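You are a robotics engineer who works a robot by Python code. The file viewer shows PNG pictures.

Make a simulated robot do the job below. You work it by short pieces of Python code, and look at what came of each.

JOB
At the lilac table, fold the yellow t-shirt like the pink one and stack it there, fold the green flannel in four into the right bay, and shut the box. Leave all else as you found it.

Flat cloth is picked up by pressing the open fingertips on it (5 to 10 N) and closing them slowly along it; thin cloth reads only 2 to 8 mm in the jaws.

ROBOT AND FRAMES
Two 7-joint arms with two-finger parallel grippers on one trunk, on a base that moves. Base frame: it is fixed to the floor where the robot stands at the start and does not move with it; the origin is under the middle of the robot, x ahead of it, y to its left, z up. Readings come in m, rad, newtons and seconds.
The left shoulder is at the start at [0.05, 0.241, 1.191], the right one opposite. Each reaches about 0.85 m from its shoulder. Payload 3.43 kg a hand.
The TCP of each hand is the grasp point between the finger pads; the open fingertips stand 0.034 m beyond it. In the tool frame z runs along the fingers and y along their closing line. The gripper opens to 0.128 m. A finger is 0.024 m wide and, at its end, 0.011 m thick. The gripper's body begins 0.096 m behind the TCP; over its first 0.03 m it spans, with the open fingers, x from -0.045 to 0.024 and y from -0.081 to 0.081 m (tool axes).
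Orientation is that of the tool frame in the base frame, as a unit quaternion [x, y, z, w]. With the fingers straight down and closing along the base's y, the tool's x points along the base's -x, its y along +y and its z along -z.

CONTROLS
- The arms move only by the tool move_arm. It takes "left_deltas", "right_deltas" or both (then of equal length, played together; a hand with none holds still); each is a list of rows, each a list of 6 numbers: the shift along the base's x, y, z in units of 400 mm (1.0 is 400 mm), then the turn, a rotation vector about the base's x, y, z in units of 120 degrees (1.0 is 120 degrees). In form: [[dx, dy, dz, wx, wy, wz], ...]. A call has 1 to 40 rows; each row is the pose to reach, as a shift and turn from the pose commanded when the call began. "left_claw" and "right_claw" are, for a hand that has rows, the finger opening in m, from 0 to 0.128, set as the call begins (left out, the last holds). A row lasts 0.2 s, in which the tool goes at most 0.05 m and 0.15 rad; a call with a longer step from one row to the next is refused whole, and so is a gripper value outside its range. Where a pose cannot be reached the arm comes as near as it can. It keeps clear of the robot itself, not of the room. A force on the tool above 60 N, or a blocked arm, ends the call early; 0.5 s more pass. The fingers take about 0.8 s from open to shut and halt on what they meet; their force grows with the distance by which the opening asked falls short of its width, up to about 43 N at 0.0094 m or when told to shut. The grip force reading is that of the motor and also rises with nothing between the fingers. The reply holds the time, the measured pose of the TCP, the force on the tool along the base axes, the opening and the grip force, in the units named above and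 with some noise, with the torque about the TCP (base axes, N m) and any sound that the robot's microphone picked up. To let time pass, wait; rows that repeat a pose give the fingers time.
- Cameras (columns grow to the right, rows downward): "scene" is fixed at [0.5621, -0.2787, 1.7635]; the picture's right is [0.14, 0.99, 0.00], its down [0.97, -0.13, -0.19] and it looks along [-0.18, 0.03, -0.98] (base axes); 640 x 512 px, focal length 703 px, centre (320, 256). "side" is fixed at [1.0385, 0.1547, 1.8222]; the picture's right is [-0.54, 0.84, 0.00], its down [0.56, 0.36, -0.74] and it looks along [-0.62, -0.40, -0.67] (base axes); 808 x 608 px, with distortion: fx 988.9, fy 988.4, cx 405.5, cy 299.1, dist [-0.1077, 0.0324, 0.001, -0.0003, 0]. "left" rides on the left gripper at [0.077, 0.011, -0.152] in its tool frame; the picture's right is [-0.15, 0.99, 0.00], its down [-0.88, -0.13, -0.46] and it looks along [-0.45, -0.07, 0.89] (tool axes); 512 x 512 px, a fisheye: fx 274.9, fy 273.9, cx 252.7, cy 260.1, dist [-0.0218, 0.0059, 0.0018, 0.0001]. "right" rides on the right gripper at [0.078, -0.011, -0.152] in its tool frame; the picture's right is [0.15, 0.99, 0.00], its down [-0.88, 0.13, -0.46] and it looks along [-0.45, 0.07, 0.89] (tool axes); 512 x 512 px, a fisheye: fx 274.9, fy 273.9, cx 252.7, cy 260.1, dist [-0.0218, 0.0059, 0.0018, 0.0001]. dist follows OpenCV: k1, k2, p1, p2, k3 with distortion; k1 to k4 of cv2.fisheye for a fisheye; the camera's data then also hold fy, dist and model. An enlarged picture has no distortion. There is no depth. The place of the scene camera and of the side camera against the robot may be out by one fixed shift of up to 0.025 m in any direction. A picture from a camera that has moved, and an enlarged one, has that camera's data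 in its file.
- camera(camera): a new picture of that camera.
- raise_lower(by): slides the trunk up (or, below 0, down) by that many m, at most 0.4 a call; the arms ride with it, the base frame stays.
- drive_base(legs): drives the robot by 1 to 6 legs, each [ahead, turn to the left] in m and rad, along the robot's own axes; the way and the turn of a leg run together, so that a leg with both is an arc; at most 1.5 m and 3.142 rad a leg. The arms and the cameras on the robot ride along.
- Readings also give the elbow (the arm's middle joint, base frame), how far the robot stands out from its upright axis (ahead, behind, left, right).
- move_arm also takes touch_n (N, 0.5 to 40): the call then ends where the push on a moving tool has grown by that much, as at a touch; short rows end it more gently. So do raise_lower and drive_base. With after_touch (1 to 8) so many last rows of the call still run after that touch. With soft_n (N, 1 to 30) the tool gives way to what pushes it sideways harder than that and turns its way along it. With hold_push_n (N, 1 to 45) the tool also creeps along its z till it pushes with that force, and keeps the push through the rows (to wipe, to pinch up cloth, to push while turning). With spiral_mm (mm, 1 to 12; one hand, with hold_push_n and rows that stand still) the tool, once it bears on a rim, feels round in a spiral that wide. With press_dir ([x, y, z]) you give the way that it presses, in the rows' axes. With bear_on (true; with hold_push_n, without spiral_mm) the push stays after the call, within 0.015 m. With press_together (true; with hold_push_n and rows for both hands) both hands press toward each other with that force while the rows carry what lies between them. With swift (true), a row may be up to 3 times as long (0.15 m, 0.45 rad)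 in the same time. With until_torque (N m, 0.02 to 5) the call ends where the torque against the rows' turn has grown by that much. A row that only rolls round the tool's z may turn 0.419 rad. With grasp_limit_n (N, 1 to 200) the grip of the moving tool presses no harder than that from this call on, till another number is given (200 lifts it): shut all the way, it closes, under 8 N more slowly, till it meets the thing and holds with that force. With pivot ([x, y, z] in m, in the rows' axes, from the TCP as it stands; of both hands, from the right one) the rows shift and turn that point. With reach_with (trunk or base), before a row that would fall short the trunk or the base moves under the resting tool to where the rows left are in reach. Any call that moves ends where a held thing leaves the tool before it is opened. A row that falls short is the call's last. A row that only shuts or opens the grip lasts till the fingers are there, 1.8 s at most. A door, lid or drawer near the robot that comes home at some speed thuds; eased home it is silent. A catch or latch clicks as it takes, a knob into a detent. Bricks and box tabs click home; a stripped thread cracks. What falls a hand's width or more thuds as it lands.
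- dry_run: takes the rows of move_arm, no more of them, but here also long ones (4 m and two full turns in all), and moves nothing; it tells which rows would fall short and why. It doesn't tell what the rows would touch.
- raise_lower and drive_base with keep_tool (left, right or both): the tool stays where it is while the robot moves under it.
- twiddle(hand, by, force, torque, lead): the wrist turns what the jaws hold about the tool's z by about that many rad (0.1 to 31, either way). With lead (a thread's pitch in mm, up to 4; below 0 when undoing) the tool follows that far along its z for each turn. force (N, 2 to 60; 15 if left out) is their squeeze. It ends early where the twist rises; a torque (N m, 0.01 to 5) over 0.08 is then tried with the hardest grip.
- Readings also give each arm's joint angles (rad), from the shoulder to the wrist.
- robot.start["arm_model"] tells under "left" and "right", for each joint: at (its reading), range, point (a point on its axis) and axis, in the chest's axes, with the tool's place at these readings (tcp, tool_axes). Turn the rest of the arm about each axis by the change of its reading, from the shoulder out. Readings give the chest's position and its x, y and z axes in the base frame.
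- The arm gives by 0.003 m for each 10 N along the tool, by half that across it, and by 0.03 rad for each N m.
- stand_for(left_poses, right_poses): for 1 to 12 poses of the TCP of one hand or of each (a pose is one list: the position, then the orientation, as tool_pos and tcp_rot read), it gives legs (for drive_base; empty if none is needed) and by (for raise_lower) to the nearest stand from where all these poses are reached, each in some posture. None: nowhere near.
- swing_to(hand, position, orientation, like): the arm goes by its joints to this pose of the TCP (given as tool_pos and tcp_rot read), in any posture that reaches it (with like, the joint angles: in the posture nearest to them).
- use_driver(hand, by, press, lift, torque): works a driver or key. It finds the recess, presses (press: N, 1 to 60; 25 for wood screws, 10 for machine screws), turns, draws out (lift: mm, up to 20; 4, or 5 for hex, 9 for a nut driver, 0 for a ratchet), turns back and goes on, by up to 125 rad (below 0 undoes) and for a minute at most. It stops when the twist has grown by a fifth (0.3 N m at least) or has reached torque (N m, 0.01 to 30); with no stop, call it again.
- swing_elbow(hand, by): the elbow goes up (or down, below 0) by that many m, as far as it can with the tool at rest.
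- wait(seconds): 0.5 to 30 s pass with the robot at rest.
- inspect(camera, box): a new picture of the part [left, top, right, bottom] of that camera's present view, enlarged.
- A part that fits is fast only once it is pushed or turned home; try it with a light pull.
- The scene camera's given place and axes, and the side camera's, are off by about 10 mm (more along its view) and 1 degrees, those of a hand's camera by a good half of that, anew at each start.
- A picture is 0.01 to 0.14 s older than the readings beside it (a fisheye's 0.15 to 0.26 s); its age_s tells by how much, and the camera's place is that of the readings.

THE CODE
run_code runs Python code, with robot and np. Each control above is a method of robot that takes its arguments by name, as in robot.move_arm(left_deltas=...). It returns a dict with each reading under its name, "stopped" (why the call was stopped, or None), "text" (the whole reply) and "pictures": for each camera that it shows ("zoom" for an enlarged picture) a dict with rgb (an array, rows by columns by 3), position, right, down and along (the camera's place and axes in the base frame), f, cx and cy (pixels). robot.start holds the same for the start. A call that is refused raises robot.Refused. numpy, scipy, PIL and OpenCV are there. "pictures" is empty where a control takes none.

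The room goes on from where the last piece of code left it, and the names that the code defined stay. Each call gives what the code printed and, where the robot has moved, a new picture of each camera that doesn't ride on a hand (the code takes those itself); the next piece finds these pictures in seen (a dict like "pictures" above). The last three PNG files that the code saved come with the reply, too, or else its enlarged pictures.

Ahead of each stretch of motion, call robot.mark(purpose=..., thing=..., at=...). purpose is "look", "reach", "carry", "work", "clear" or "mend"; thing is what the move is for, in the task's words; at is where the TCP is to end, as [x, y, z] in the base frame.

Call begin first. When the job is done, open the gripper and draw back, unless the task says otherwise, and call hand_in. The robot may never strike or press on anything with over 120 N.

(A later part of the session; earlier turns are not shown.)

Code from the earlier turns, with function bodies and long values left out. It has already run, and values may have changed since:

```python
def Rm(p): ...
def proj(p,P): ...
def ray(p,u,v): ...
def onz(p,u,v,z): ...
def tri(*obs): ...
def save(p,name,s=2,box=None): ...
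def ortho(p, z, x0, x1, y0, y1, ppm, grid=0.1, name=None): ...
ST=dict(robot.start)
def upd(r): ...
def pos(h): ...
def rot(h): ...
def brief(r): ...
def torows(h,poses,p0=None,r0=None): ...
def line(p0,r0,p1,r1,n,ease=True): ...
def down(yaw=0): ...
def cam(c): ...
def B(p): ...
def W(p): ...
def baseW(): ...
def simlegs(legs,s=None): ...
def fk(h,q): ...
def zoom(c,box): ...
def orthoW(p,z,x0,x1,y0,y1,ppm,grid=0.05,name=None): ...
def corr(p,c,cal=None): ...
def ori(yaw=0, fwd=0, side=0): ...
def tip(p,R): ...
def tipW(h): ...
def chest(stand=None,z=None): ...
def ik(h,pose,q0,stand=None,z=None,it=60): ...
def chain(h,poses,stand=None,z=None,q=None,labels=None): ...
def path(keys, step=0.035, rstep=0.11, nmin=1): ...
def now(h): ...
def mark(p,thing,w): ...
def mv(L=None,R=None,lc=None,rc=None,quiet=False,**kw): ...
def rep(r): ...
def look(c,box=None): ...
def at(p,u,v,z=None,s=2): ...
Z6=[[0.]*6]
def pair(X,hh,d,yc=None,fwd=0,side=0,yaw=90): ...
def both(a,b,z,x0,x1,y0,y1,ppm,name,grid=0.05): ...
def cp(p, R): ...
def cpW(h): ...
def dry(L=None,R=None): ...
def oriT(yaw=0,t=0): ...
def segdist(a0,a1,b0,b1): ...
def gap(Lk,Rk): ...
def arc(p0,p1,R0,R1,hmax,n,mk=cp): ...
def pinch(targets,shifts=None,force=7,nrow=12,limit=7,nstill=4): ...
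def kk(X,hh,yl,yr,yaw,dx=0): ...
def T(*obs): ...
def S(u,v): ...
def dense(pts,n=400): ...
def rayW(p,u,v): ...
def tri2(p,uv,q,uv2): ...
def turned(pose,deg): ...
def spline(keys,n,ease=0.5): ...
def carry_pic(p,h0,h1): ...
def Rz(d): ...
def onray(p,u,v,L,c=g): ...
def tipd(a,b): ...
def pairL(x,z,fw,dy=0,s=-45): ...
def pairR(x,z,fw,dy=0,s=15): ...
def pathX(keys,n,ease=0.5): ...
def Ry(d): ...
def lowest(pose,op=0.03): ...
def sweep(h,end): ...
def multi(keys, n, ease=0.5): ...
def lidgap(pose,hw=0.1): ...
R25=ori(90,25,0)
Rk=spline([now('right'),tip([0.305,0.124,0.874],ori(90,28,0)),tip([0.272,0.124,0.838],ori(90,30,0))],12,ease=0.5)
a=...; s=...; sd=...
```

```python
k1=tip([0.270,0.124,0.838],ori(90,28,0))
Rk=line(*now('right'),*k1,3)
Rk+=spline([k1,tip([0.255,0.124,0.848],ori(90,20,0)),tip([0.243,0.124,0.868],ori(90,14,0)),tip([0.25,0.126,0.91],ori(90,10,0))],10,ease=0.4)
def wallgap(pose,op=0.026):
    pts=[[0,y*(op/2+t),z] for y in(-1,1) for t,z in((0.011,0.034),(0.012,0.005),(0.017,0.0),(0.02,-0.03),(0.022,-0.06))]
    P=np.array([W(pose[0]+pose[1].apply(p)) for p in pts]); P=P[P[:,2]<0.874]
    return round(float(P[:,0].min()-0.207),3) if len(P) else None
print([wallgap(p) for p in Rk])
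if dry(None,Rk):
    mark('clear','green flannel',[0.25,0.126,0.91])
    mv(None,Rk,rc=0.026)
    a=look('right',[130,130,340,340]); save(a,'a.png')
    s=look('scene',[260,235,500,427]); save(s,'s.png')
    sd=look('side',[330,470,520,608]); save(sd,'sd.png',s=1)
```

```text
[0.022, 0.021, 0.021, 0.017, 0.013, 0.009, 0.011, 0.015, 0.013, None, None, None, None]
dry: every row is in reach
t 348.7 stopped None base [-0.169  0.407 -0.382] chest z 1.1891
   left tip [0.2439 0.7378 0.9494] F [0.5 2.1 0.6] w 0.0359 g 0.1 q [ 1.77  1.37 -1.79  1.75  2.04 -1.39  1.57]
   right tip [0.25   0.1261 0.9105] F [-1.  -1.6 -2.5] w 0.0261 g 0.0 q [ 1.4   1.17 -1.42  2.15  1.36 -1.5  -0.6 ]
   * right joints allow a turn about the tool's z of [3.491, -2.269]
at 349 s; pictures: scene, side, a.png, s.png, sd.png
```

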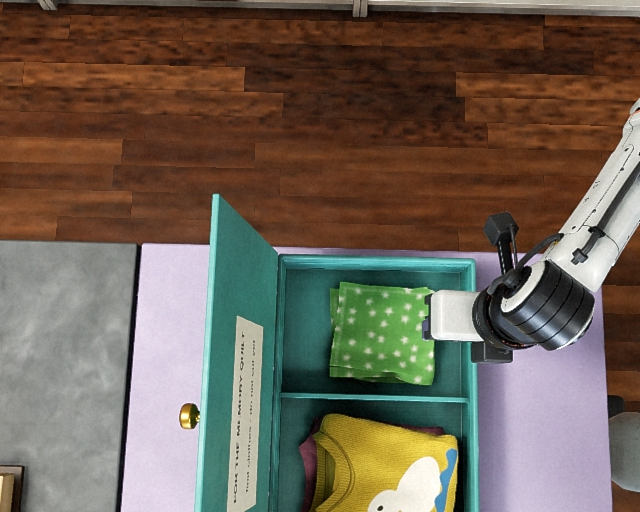

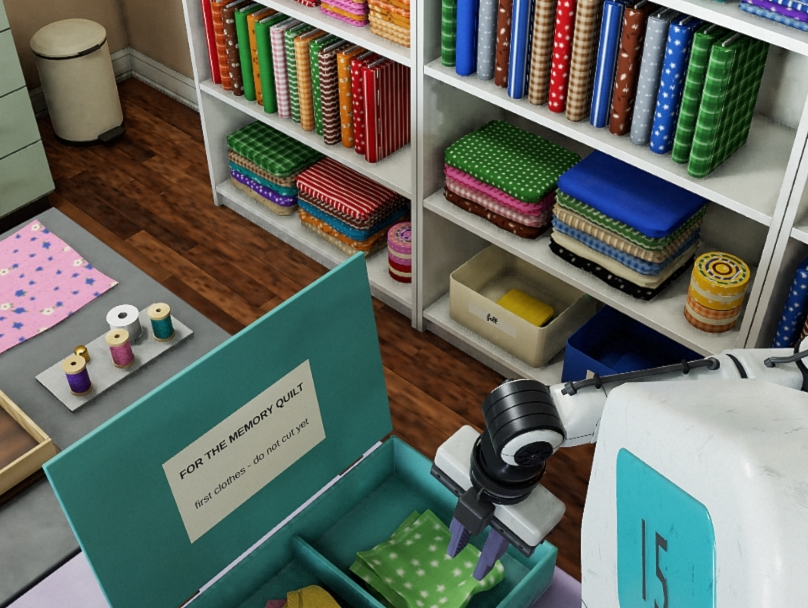

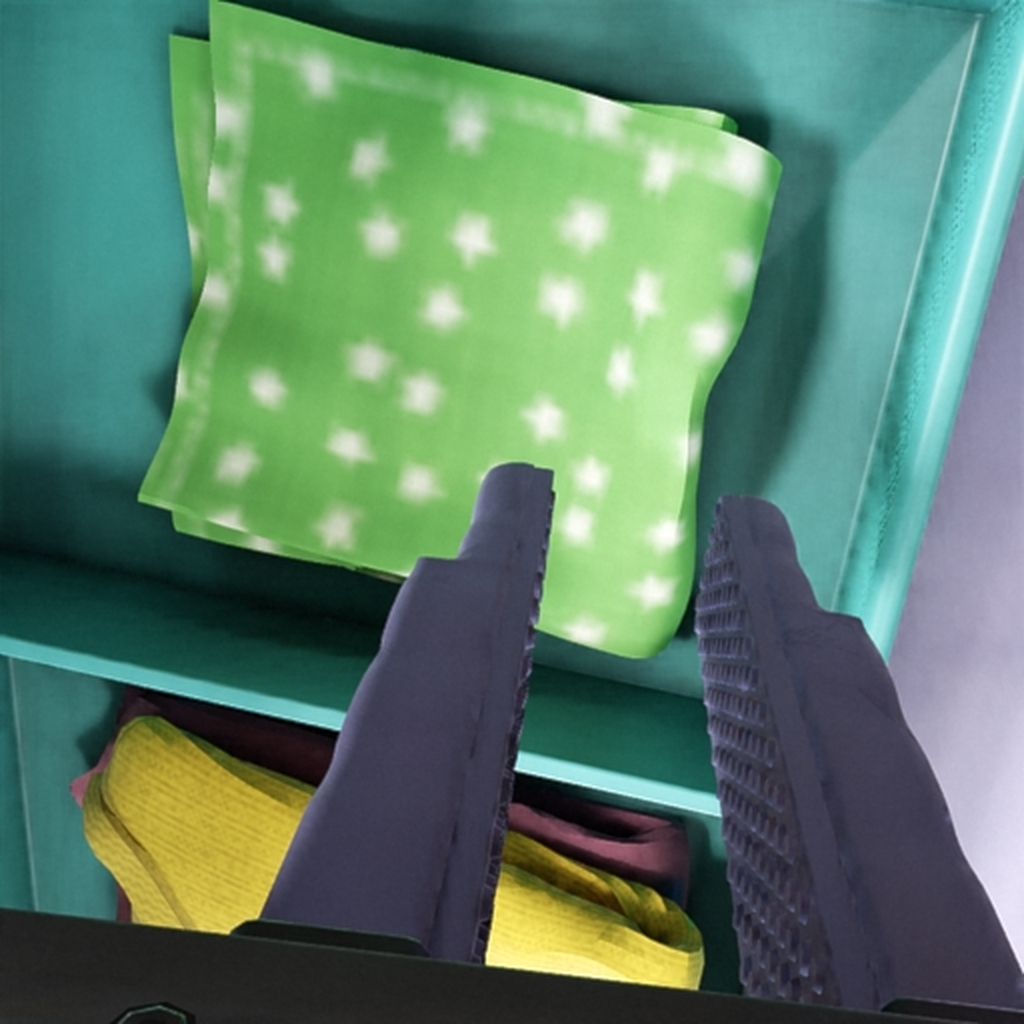

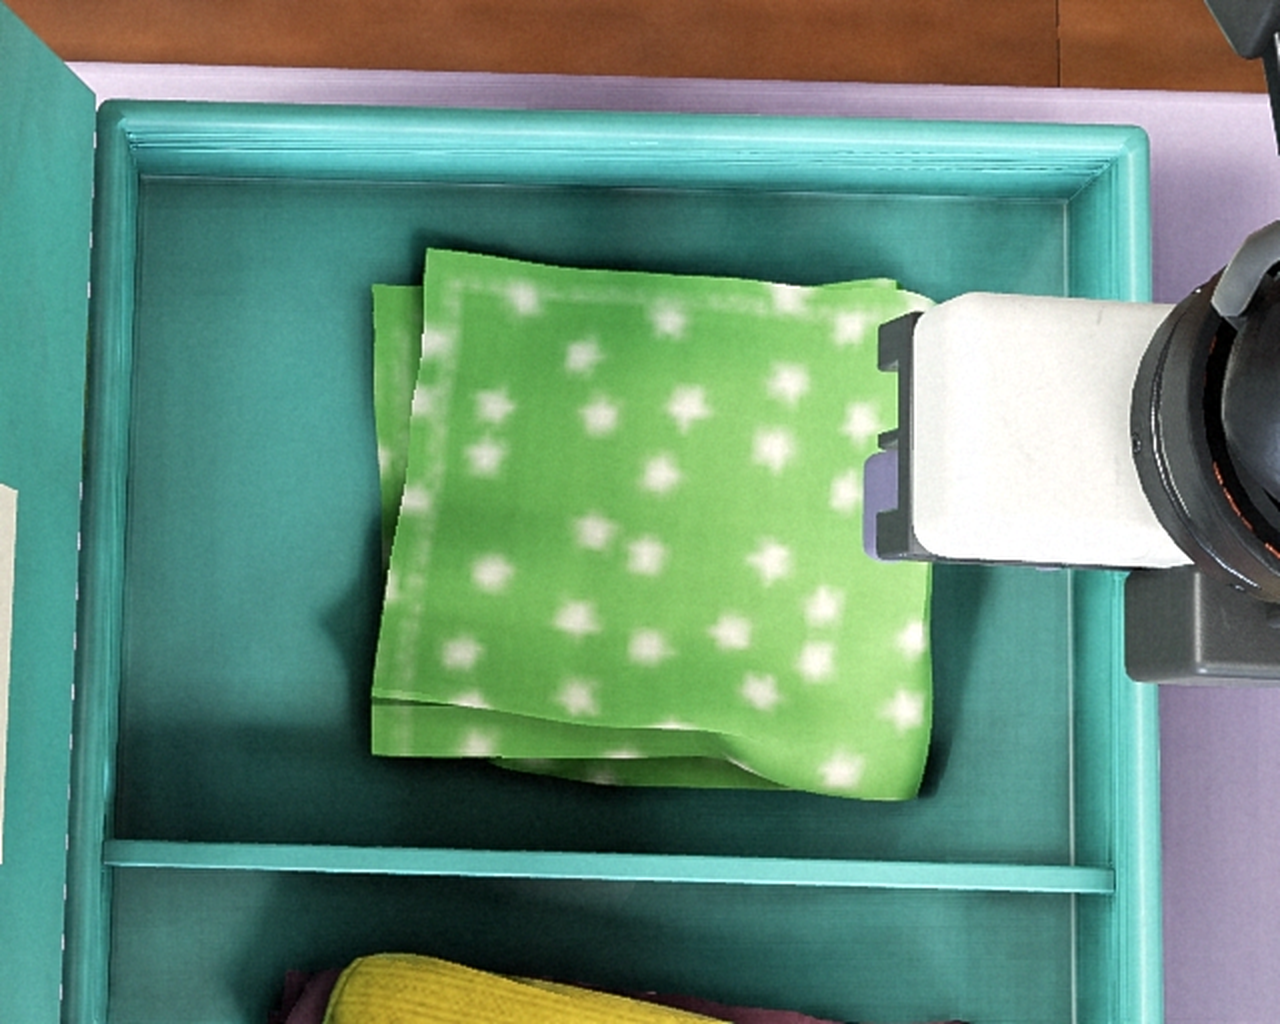

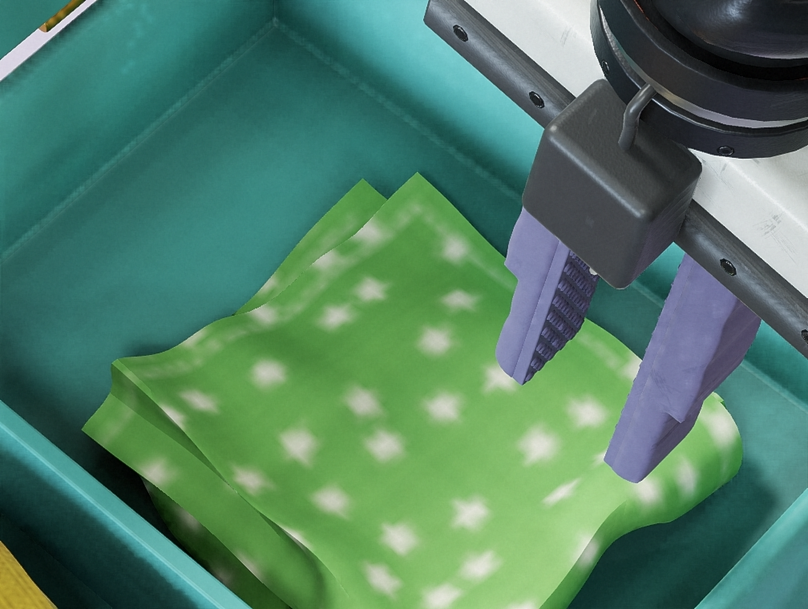

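```python
pairs=[((318,75),(524,298),(455,247)),((467,128),(668,318),(540,327)),((370,158),(583,355),(458,299)),((381,234),(598,415),(436,341)),((473,237),(688,407),(498,378)),((281,203),(494,406),(370,289)),((442,307),(660,471),(443,406)),((370,360),(594,532),(362,402)),((420,393),(646,553),(384,444)),((267,387),(492,572),(268,373)),((236,463),(461,652),(199,400)),((349,443),(576,618),(298,445)),((337,528),(577,695),(249,479)),((418,482),(648,646),(331,499)),((543,418),(770,561),(470,513)),((560,298),(772,450),(537,444)),((584,226),(789,382),(584,411)),((590,473),(823,604),(478,565)),((577,524),(816,660),(444,595))]
for ua,us,ud in pairs:
    P,e=T((a,*ua),(s,*us),(sd,2*ud[0],2*ud[1])); print(P.round(3),np.round(e,4))
print('corner C',T((a,211,2),(s,428,248),(sd,836,344)))
print('corner B',T((a,170,35),(s,373,285),(sd,726,358)))
print('fold ends',T((a,139,500),(s,372,692),(sd,224,720)),T((a,175,530),(s,372,754),(sd,164,860)))
print(T((a,665,535),(s,910,638)),T((a,652,590),(s,903,708)),T((a,583,632),(s,842,770)))
```

```text
[0.349 0.066 0.812] [0.002  0.0007 0.0022]
[0.312 0.071 0.814] [0.0022 0.0014 0.002 ]
[0.334 0.081 0.817] [0.0017 0.0008 0.0018]
[0.329 0.097 0.818] [0.0023 0.0011 0.0025]
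[0.307 0.094 0.819] [0.0018 0.0009 0.0016]
[0.356 0.095 0.814] [0.002  0.0008 0.0023]
[0.313 0.111 0.818] [0.0021 0.0012 0.0022]
[0.33  0.127 0.82 ] [0.0019 0.0008 0.0022]
[0.316 0.132 0.82 ] [0.0021 0.0012 0.0023]
[0.355 0.138 0.821] [0.0023 0.001  0.0027]
[0.362 0.159 0.824] [0.0023 0.0011 0.0029]
[0.334 0.149 0.82 ] [0.0022 0.0008 0.0026]
[0.333 0.169 0.827] [0.0023 0.0014 0.0028]
[0.315 0.156 0.82 ] [0.002  0.001  0.0024]
[0.284 0.133 0.82 ] [0.0022 0.0008 0.0025]
[0.284 0.104 0.82 ] [0.0016 0.0005 0.0019]
[0.281 0.087 0.821] [0.0015 0.0009 0.0013]
[0.271 0.144 0.821] [0.0019 0.001  0.002 ]
[0.272 0.157 0.822] [0.002  0.001  0.0027]
corner C (array([0.3741, 0.0545, 0.8132]), [0.0023, 0.0012, 0.0025])
corner B (array([0.3881, 0.0633, 0.8057]), [0.0025, 0.0009, 0.0028])
fold ends (array([0.3844, 0.1707, 0.8333]), [0.0021, 0.0014, 0.0028]) (array([0.3836, 0.1849, 0.816 ]), [0.0027, 0.0013, 0.0036])
(array([0.251 , 0.1517, 0.8344]), [0.0005, 0.0005]) (array([0.2521, 0.1686, 0.829 ]), [0.0003, 0.0003]) (array([0.2674, 0.1843, 0.8285]), [0.0, 0.0])
at 349 s; pictures: none, as the robot has not moved
```

```python
z0=look('right',[150,120,360,330])
zm=carry_pic(z0,now('right'),tip([0.3382,0.1236,0.9007],ori(90,25,0)))
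for nm,uv in dict(B=(478,170),C=(511,133),A=(693,195),D=(735,228),bend=(820,348)).items():
    print(nm,at(zm,*uv,0.806).round(3),at(zm,*uv,0.82).round(3))
e=look('right',[150,110,300,190]); save(e,'e.png')
s2=look('scene',[320,350,440,400]); save(s2,'s2.png')
sd2=look('side',[340,545,430,608]); save(sd2,'sd2.png',s=1)
```

```text
B [0.402 0.064 0.806] [0.395 0.063 0.82 ]
C [0.395 0.055 0.806] [0.388 0.055 0.82 ]
A [0.35  0.061 0.806] [0.345 0.061 0.82 ]
D [0.339 0.066 0.806] [0.335 0.066 0.82 ]
bend [0.314 0.087 0.806] [0.312 0.085 0.82 ]
at 349 s; pictures: e.png, s2.png, sd2.png
```

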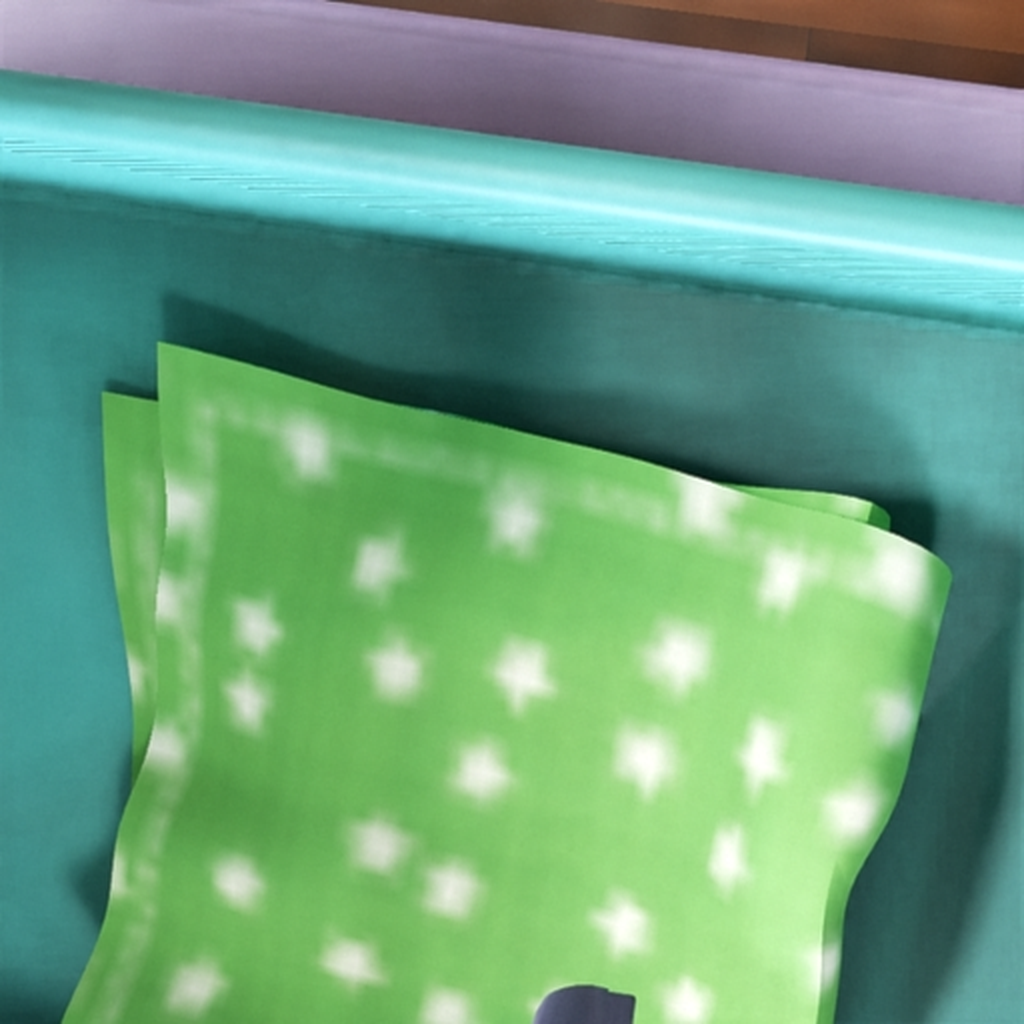

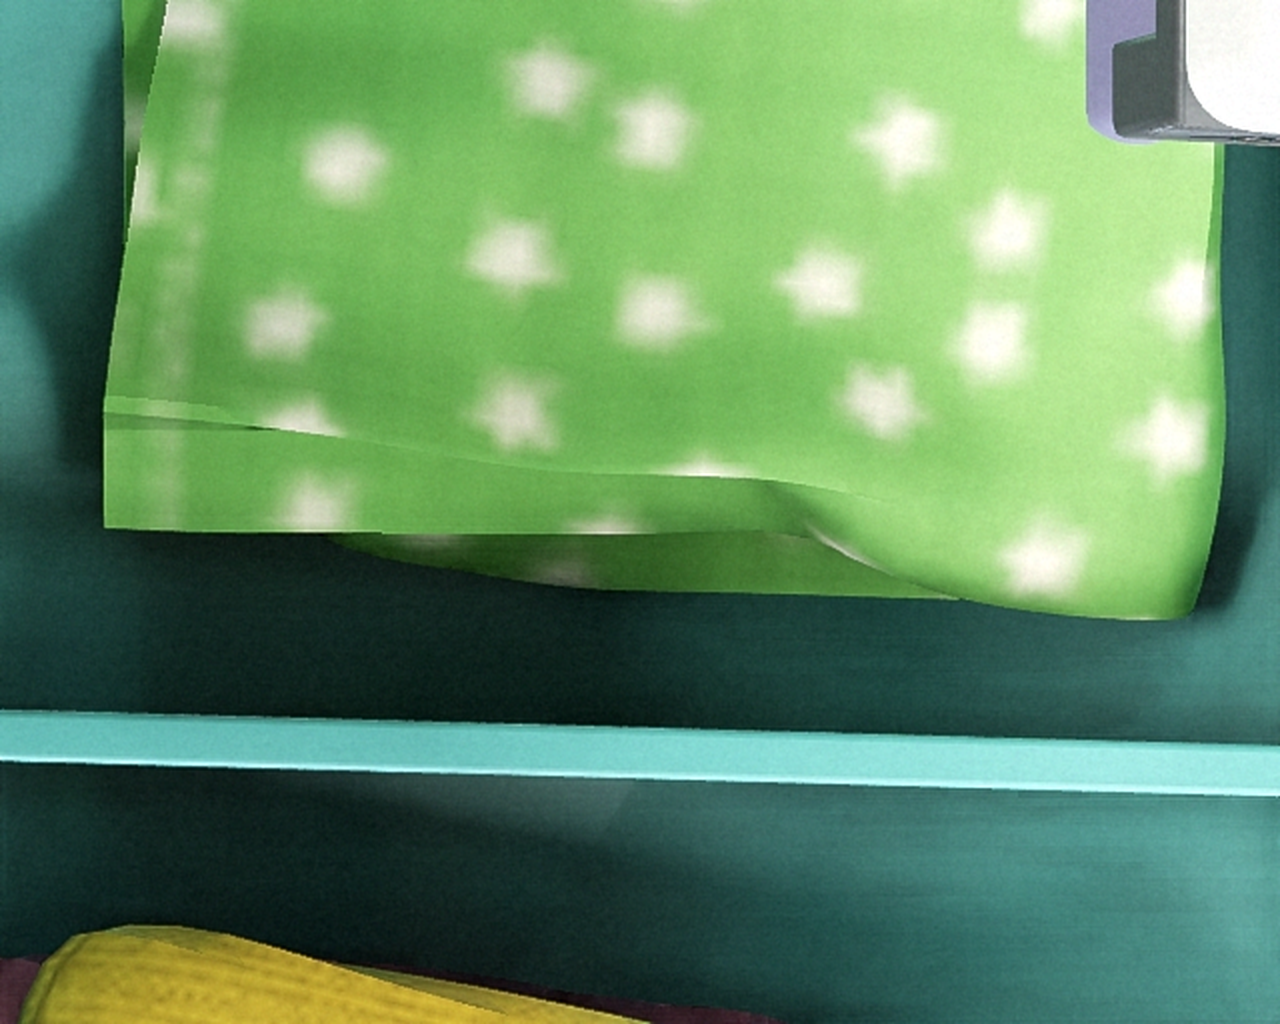

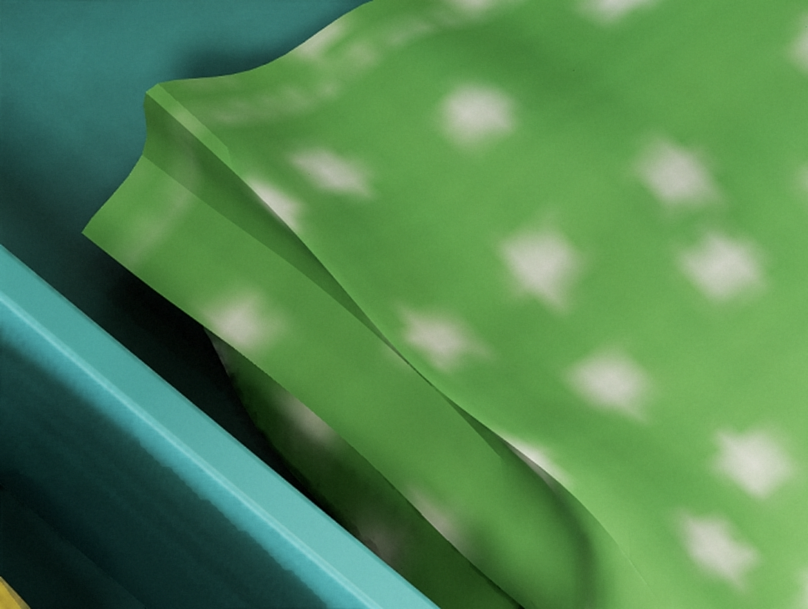

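```python
R4=ori(90,4,0)
Rk=spline([now('right'),tip([0.262,0.124,0.865],R4),tip([0.2645,0.124,0.812],R4)],11,ease=0.6)
print([wallgap(p,0.046) for p in Rk])
if dry(None,Rk):
    mark('mend','green flannel',[0.2645,0.124,0.812])
    mv(None,Rk,rc=0.046,touch_n=8)
    a=look('right',[130,130,340,340]); save(a,'a.png')
    sd=look('side',[330,470,520,608]); save(sd,'sd.png',s=1)
```

```text
[None, None, None, None, 0.02, 0.021, 0.022, 0.015, 0.015, 0.015, 0.01]
dry: every row is in reach
t 353.1 stopped None base [-0.169  0.407 -0.382] chest z 1.1891
   left tip [0.244  0.7379 0.9494] F [-0.2  2.3  0.9] w 0.0359 g 0.1 q [ 1.77  1.37 -1.79  1.75  2.04 -1.39  1.57]
   right tip [0.2646 0.1241 0.812 ] F [-0.3 -1.3  1.5] w 0.0464 g 0.1 q [ 1.23  1.04 -1.5   1.91  1.28 -1.37 -0.69]
   * right joints allow a turn about the tool's z of [3.665, -2.269]
at 353 s; pictures: scene, side, a.png, sd.png
```

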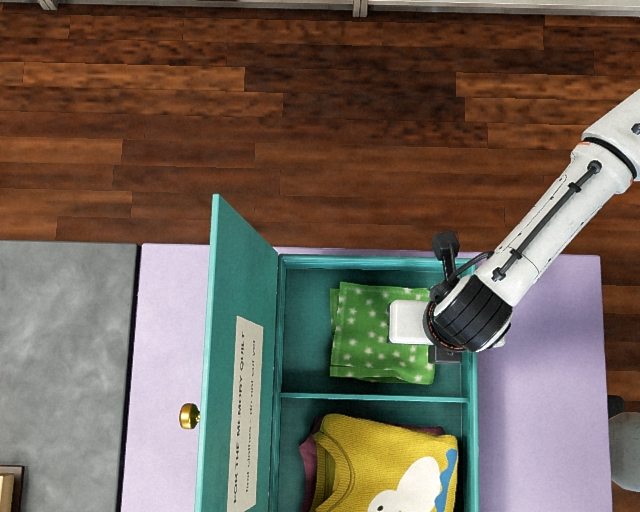

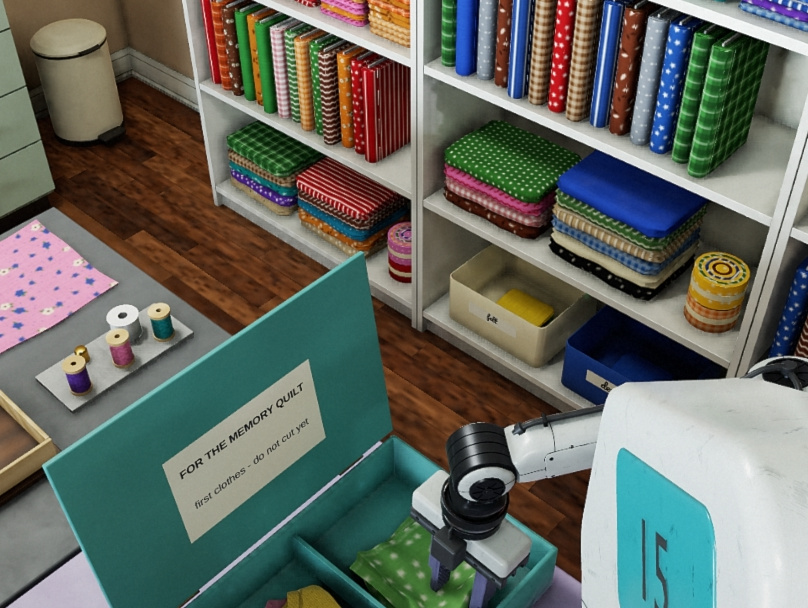

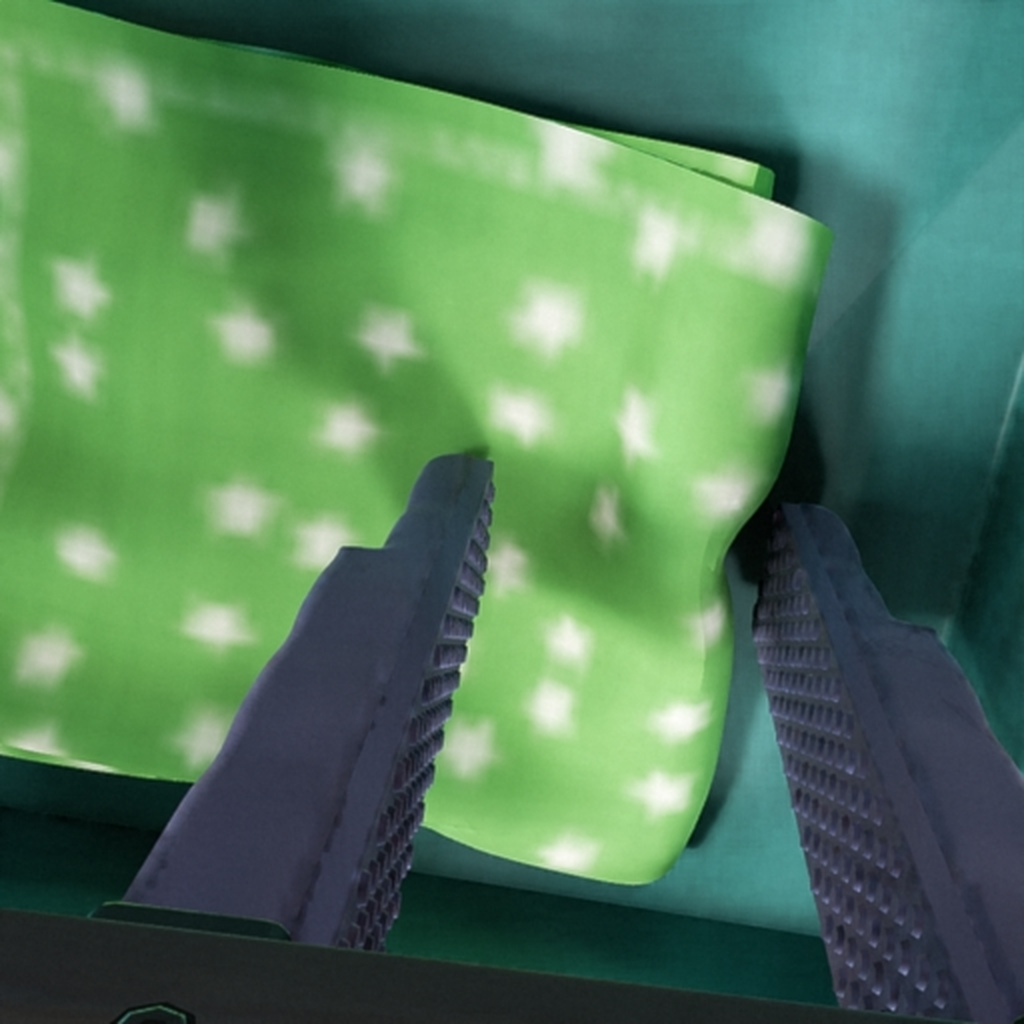

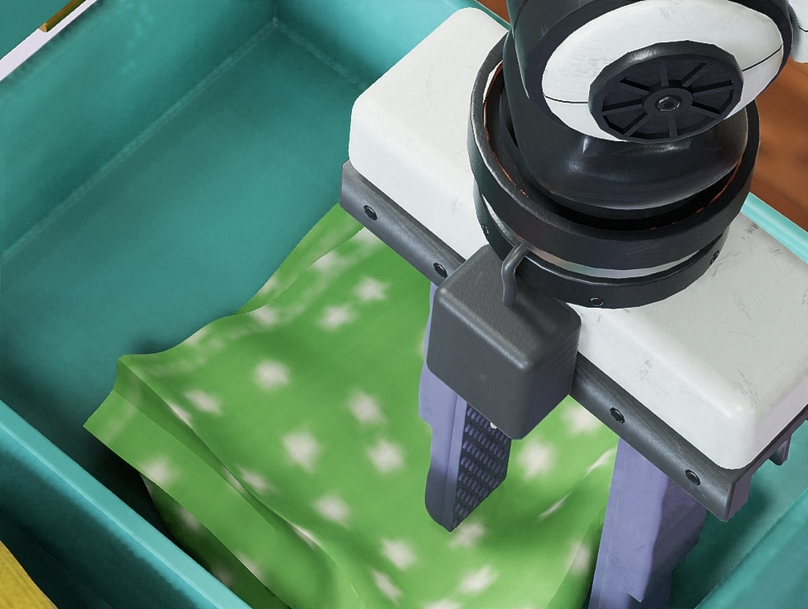

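```python
r=robot.move_arm(right_deltas=Z6*3,right_claw=0.0,grasp_limit_n=28); upd(r); rep(r)
if ST['right_width']>0.0025:
    Rk=spline([now('right'),tip([0.277,0.124,0.858],ori(90,8,0)),tip([0.315,0.124,0.908],ori(90,15,0)),tip([0.365,0.124,0.938],ori(90,21,0)),tip([0.408,0.124,0.942],ori(90,23,0))],20,ease=0.6)
    print(min(lidgap(p) for p in Rk))
    if dry(None,Rk): mv(None,Rk)
a=look('right',[150,90,360,300]); save(a,'a.png')
s=look('scene',[260,235,500,427]); save(s,'s.png')
sd=look('side',[280,380,560,608]); save(sd,'sd.png',s=1)
```

```text
t 355.6 stopped None base [-0.169  0.407 -0.382] chest z 1.1891
   left tip [0.2436 0.7383 0.9492] F [1.  2.  1.5] w 0.0359 g 0.1 q [ 1.77  1.37 -1.79  1.75  2.04 -1.39  1.57]
   right tip [0.2668 0.1262 0.8163] F [ 2.9 -0.6  7.7] w 0.0035 g 41.0 q [ 1.23  1.05 -1.5   1.92  1.28 -1.37 -0.68]
   * left_mean force [2.05, -0.42, 1.01]
   * right_mean force [-0.81, -0.2, 3.42]
   * right joints allow a turn about the tool's z of [3.665, -2.269]
0.041
dry: every row is in reach
t 359.8 stopped None base [-0.169  0.407 -0.382] chest z 1.1913
   left tip [0.2439 0.7379 0.9492] F [0.  0.5 3.4] w 0.0359 g 0.0 q [ 1.76  1.37 -1.79  1.75  2.04 -1.39  1.57]
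   right tip [0.4059 0.1222 0.9368] F [-1.9 -1.1 -1.2] w 0.0035 g 24.2 q [ 1.43  0.94 -1.4   1.72  1.22 -1.37 -0.78]
   * right joints allow a turn about the tool's z of [3.84, -2.269]
at 362 s; pictures: scene, side, a.png, s.png, sd.png
```

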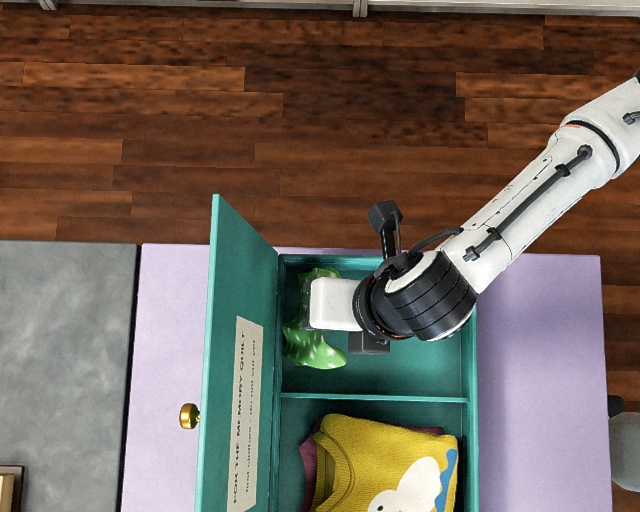

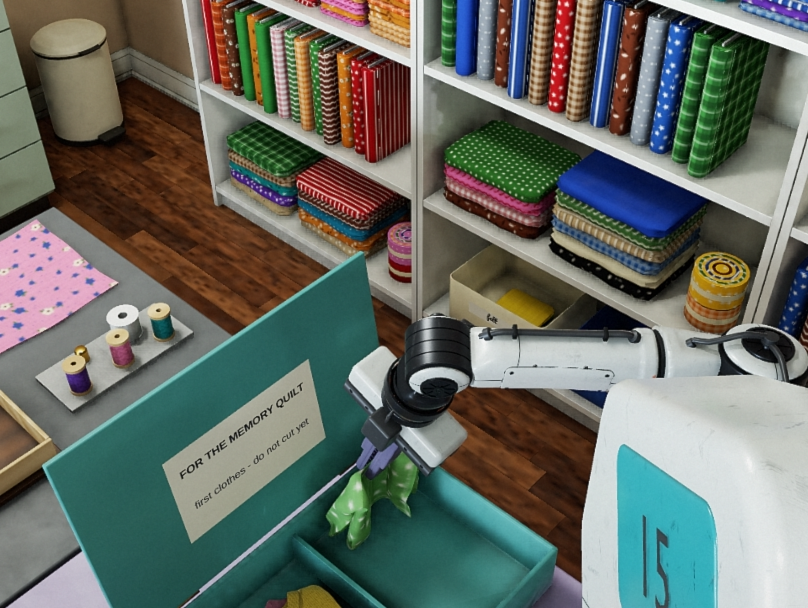

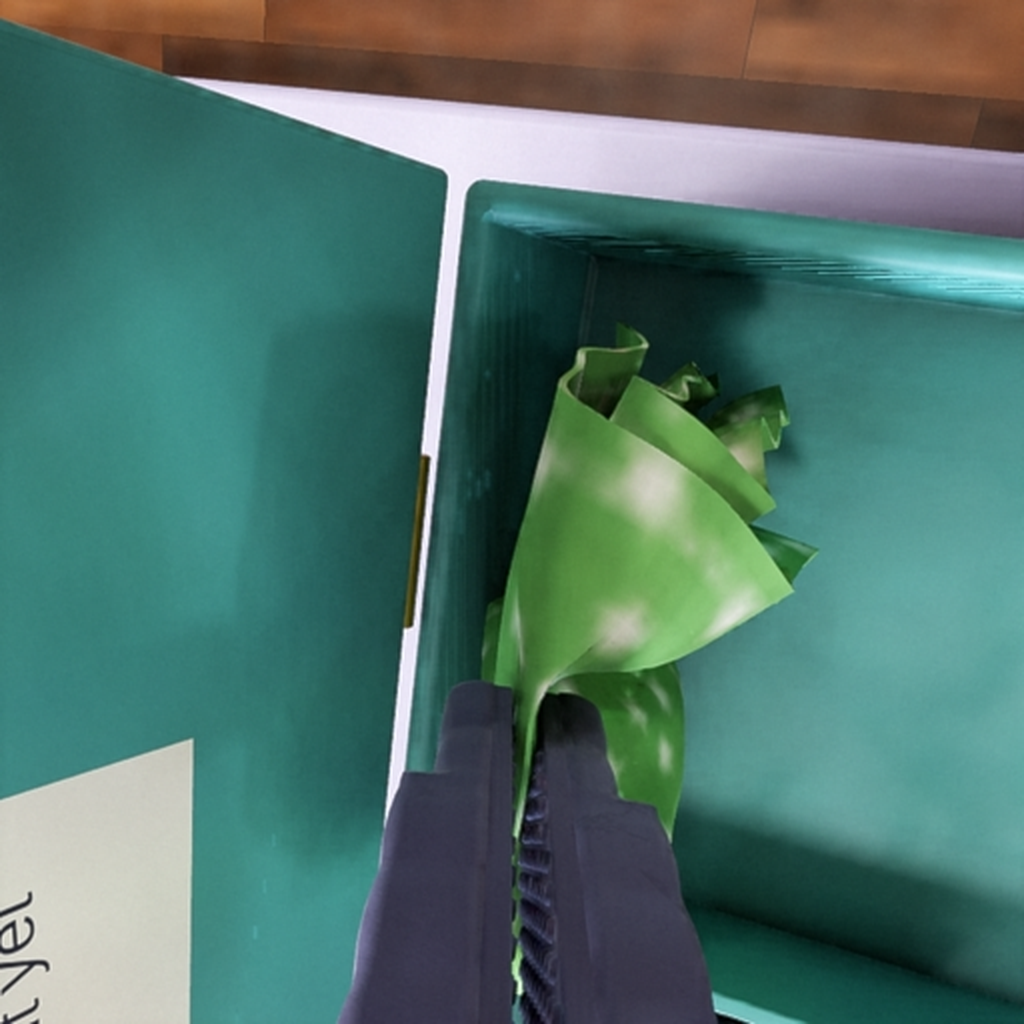

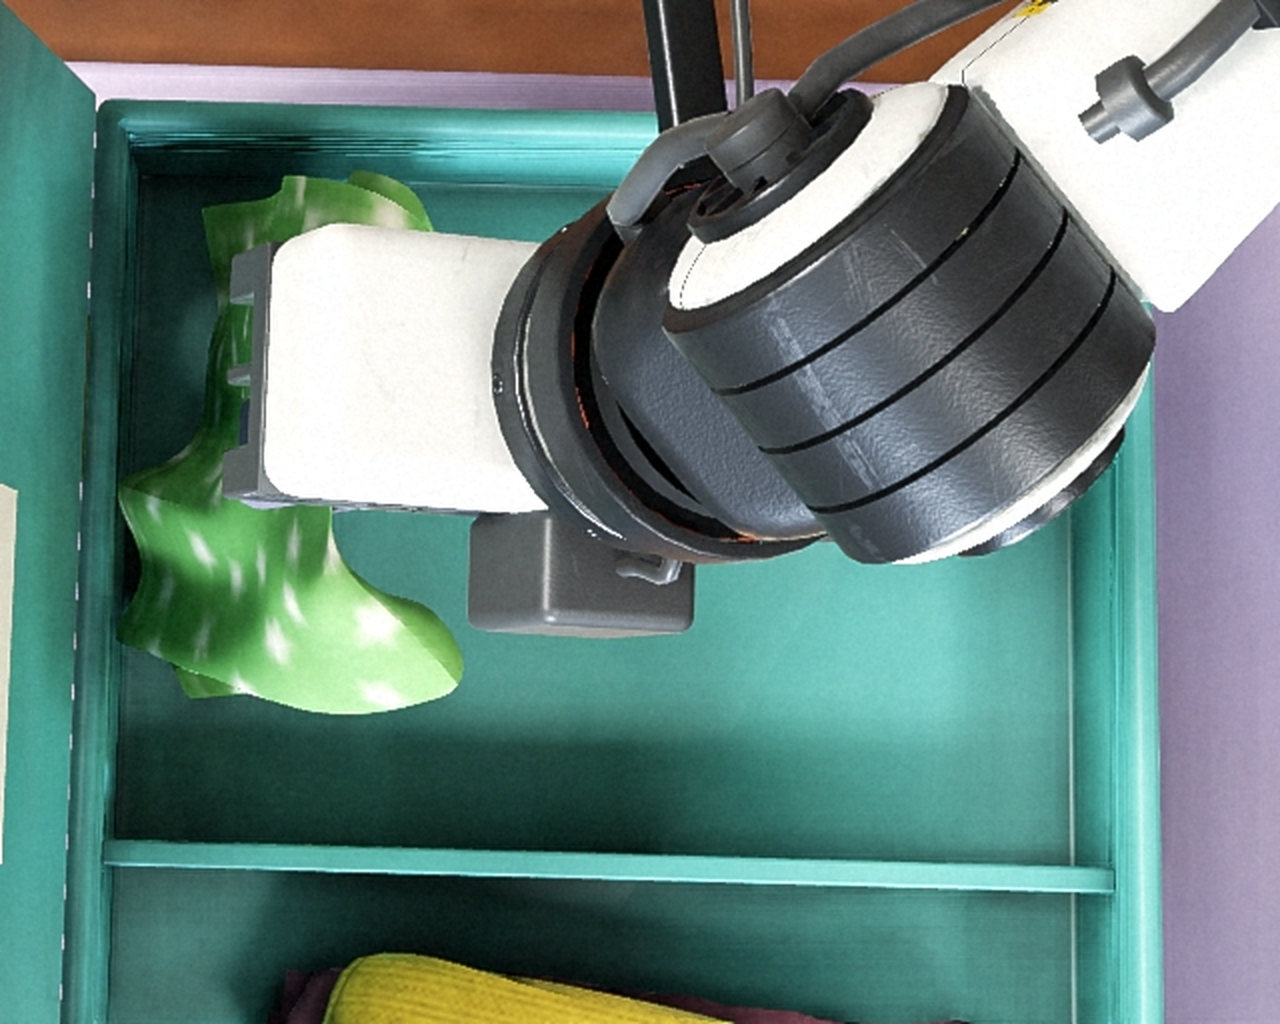

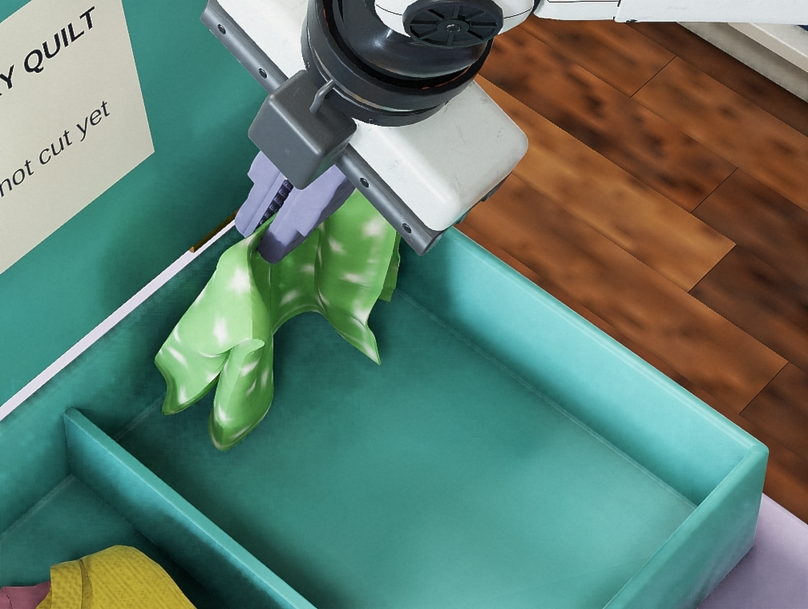

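```python
print('D',T((a,818,550),(sd,758,728)))
print('C',T((a,617,326),(s,203,208)))
print('A',T((a,782,386),(sd,780,600)))
print('top fold end',T((s,118,637),(sd,328,828)),T((s,120,487),(sd,308,722)))
print('bottom fold end',T((s,188,695),(sd,442,900)), [at(sd,442,900,z).round(3) for z in (0.81,0.82,0.83)])
print('B',[at(a,695,365,z).round(3) for z in (0.805,0.82)])
print('nose',T((s,460,665),(sd,520,682)))
sd2=look('side',[325,440,435,560]); save(sd2,'sd2.png',s=1)
a2=look('right',[250,135,335,225]); save(a2,'a2.png')
```

```text
D (array([0.3708, 0.0917, 0.833 ]), [0.0024, 0.0024])
C (array([0.4317, 0.0506, 0.8386]), [0.0014, 0.0014])
A (array([0.3912, 0.0588, 0.8295]), [0.0, 0.0])
top fold end (array([0.4521, 0.1536, 0.7763]), [0.0013, 0.0013]) (array([0.4618, 0.1283, 0.789 ]), [0.0148, 0.0148])
bottom fold end (array([0.4249, 0.1589, 0.7779]), [0.0134, 0.0134]) [array([0.4  , 0.163, 0.81 ]), array([0.395, 0.167, 0.82 ]), array([0.39 , 0.171, 0.83 ])]
B [array([0.418, 0.058, 0.805]), array([0.415, 0.058, 0.82 ])]
nose (array([0.366 , 0.1676, 0.9304]), [0.0006, 0.0006])
at 362 s; pictures: sd2.png, a2.png
```

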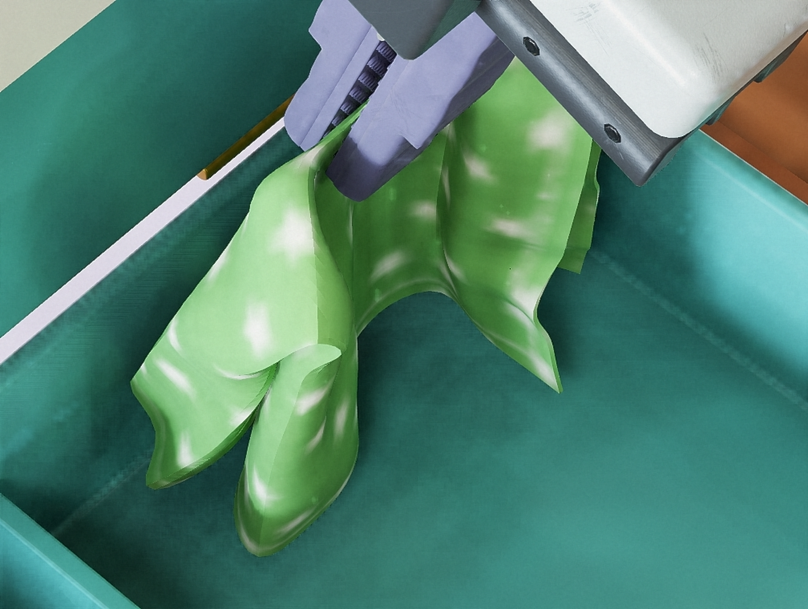

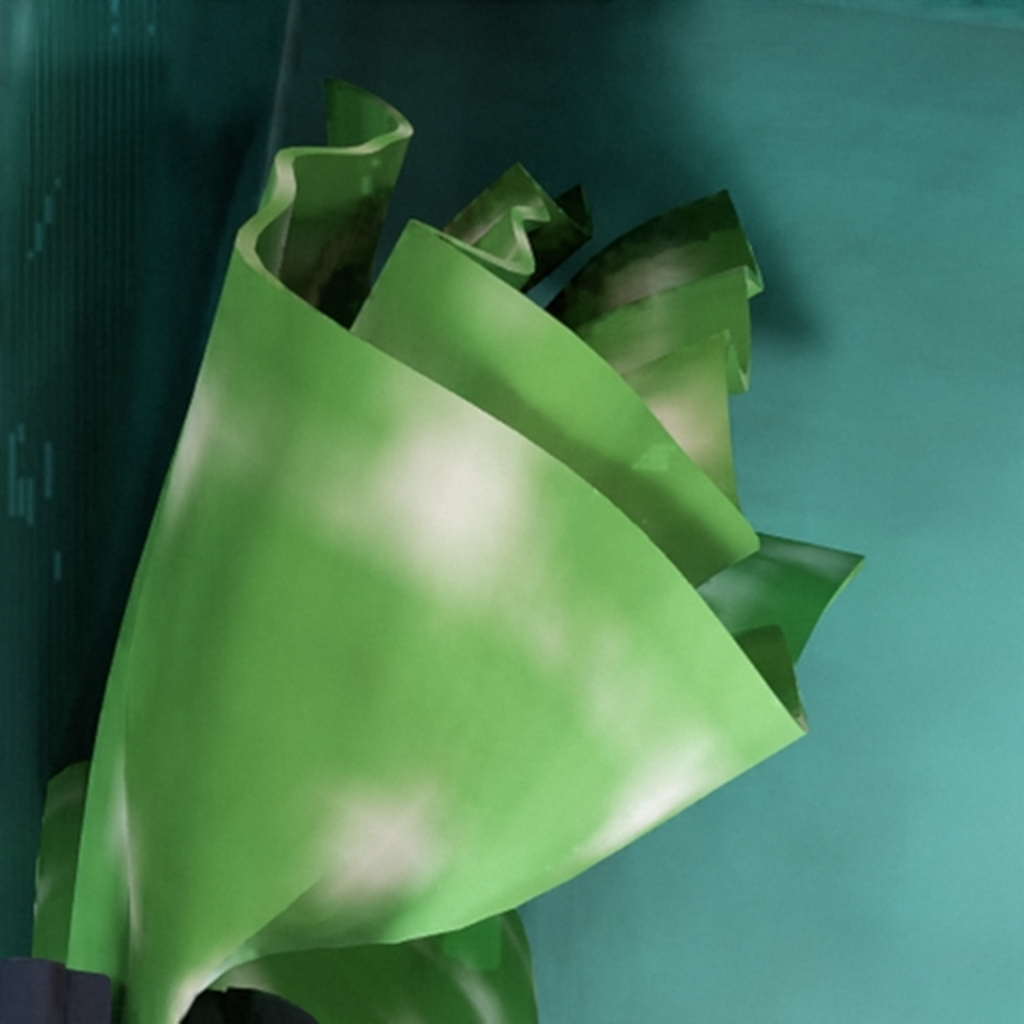

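```python
R23=ori(90,23,0)
Rk=spline([now('right'),tip([0.414,0.126,0.922],R23),tip([0.405,0.127,0.909],R23),tip([0.37,0.127,0.899],ori(90,25,0)),tip([0.325,0.127,0.88],ori(90,27,0))],18,ease=0.5)
print(min(lidgap(p) for p in Rk))
if dry(None,Rk):
    mark('mend','green flannel',[0.266,0.127,0.835])
    mv(None,Rk)
    a=look('right',[150,120,360,330]); save(a,'a.png')
    s=look('scene',[260,235,500,427]); save(s,'s.png')
    sd=look('side',[330,470,520,608]); save(sd,'sd.png',s=1)
```

```text
0.033
dry: every row is in reach
t 365.9 stopped None base [-0.169  0.407 -0.382] chest z 1.1913
   left tip [0.244  0.7379 0.9494] F [-0.1  0.2  3.3] w 0.0359 g 0.0 q [ 1.76  1.37 -1.79  1.75  2.04 -1.39  1.57]
   right tip [0.3251 0.1265 0.8804] F [ 0.3 -1.4 -1.3] w 0.0035 g 24.6 q [ 1.25  1.14 -1.44  2.11  0.97 -1.25 -0.52]
   * right joints allow a turn about the tool's z of [3.665, -2.618]
at 366 s; pictures: scene, side, a.png, s.png, sd.png
```

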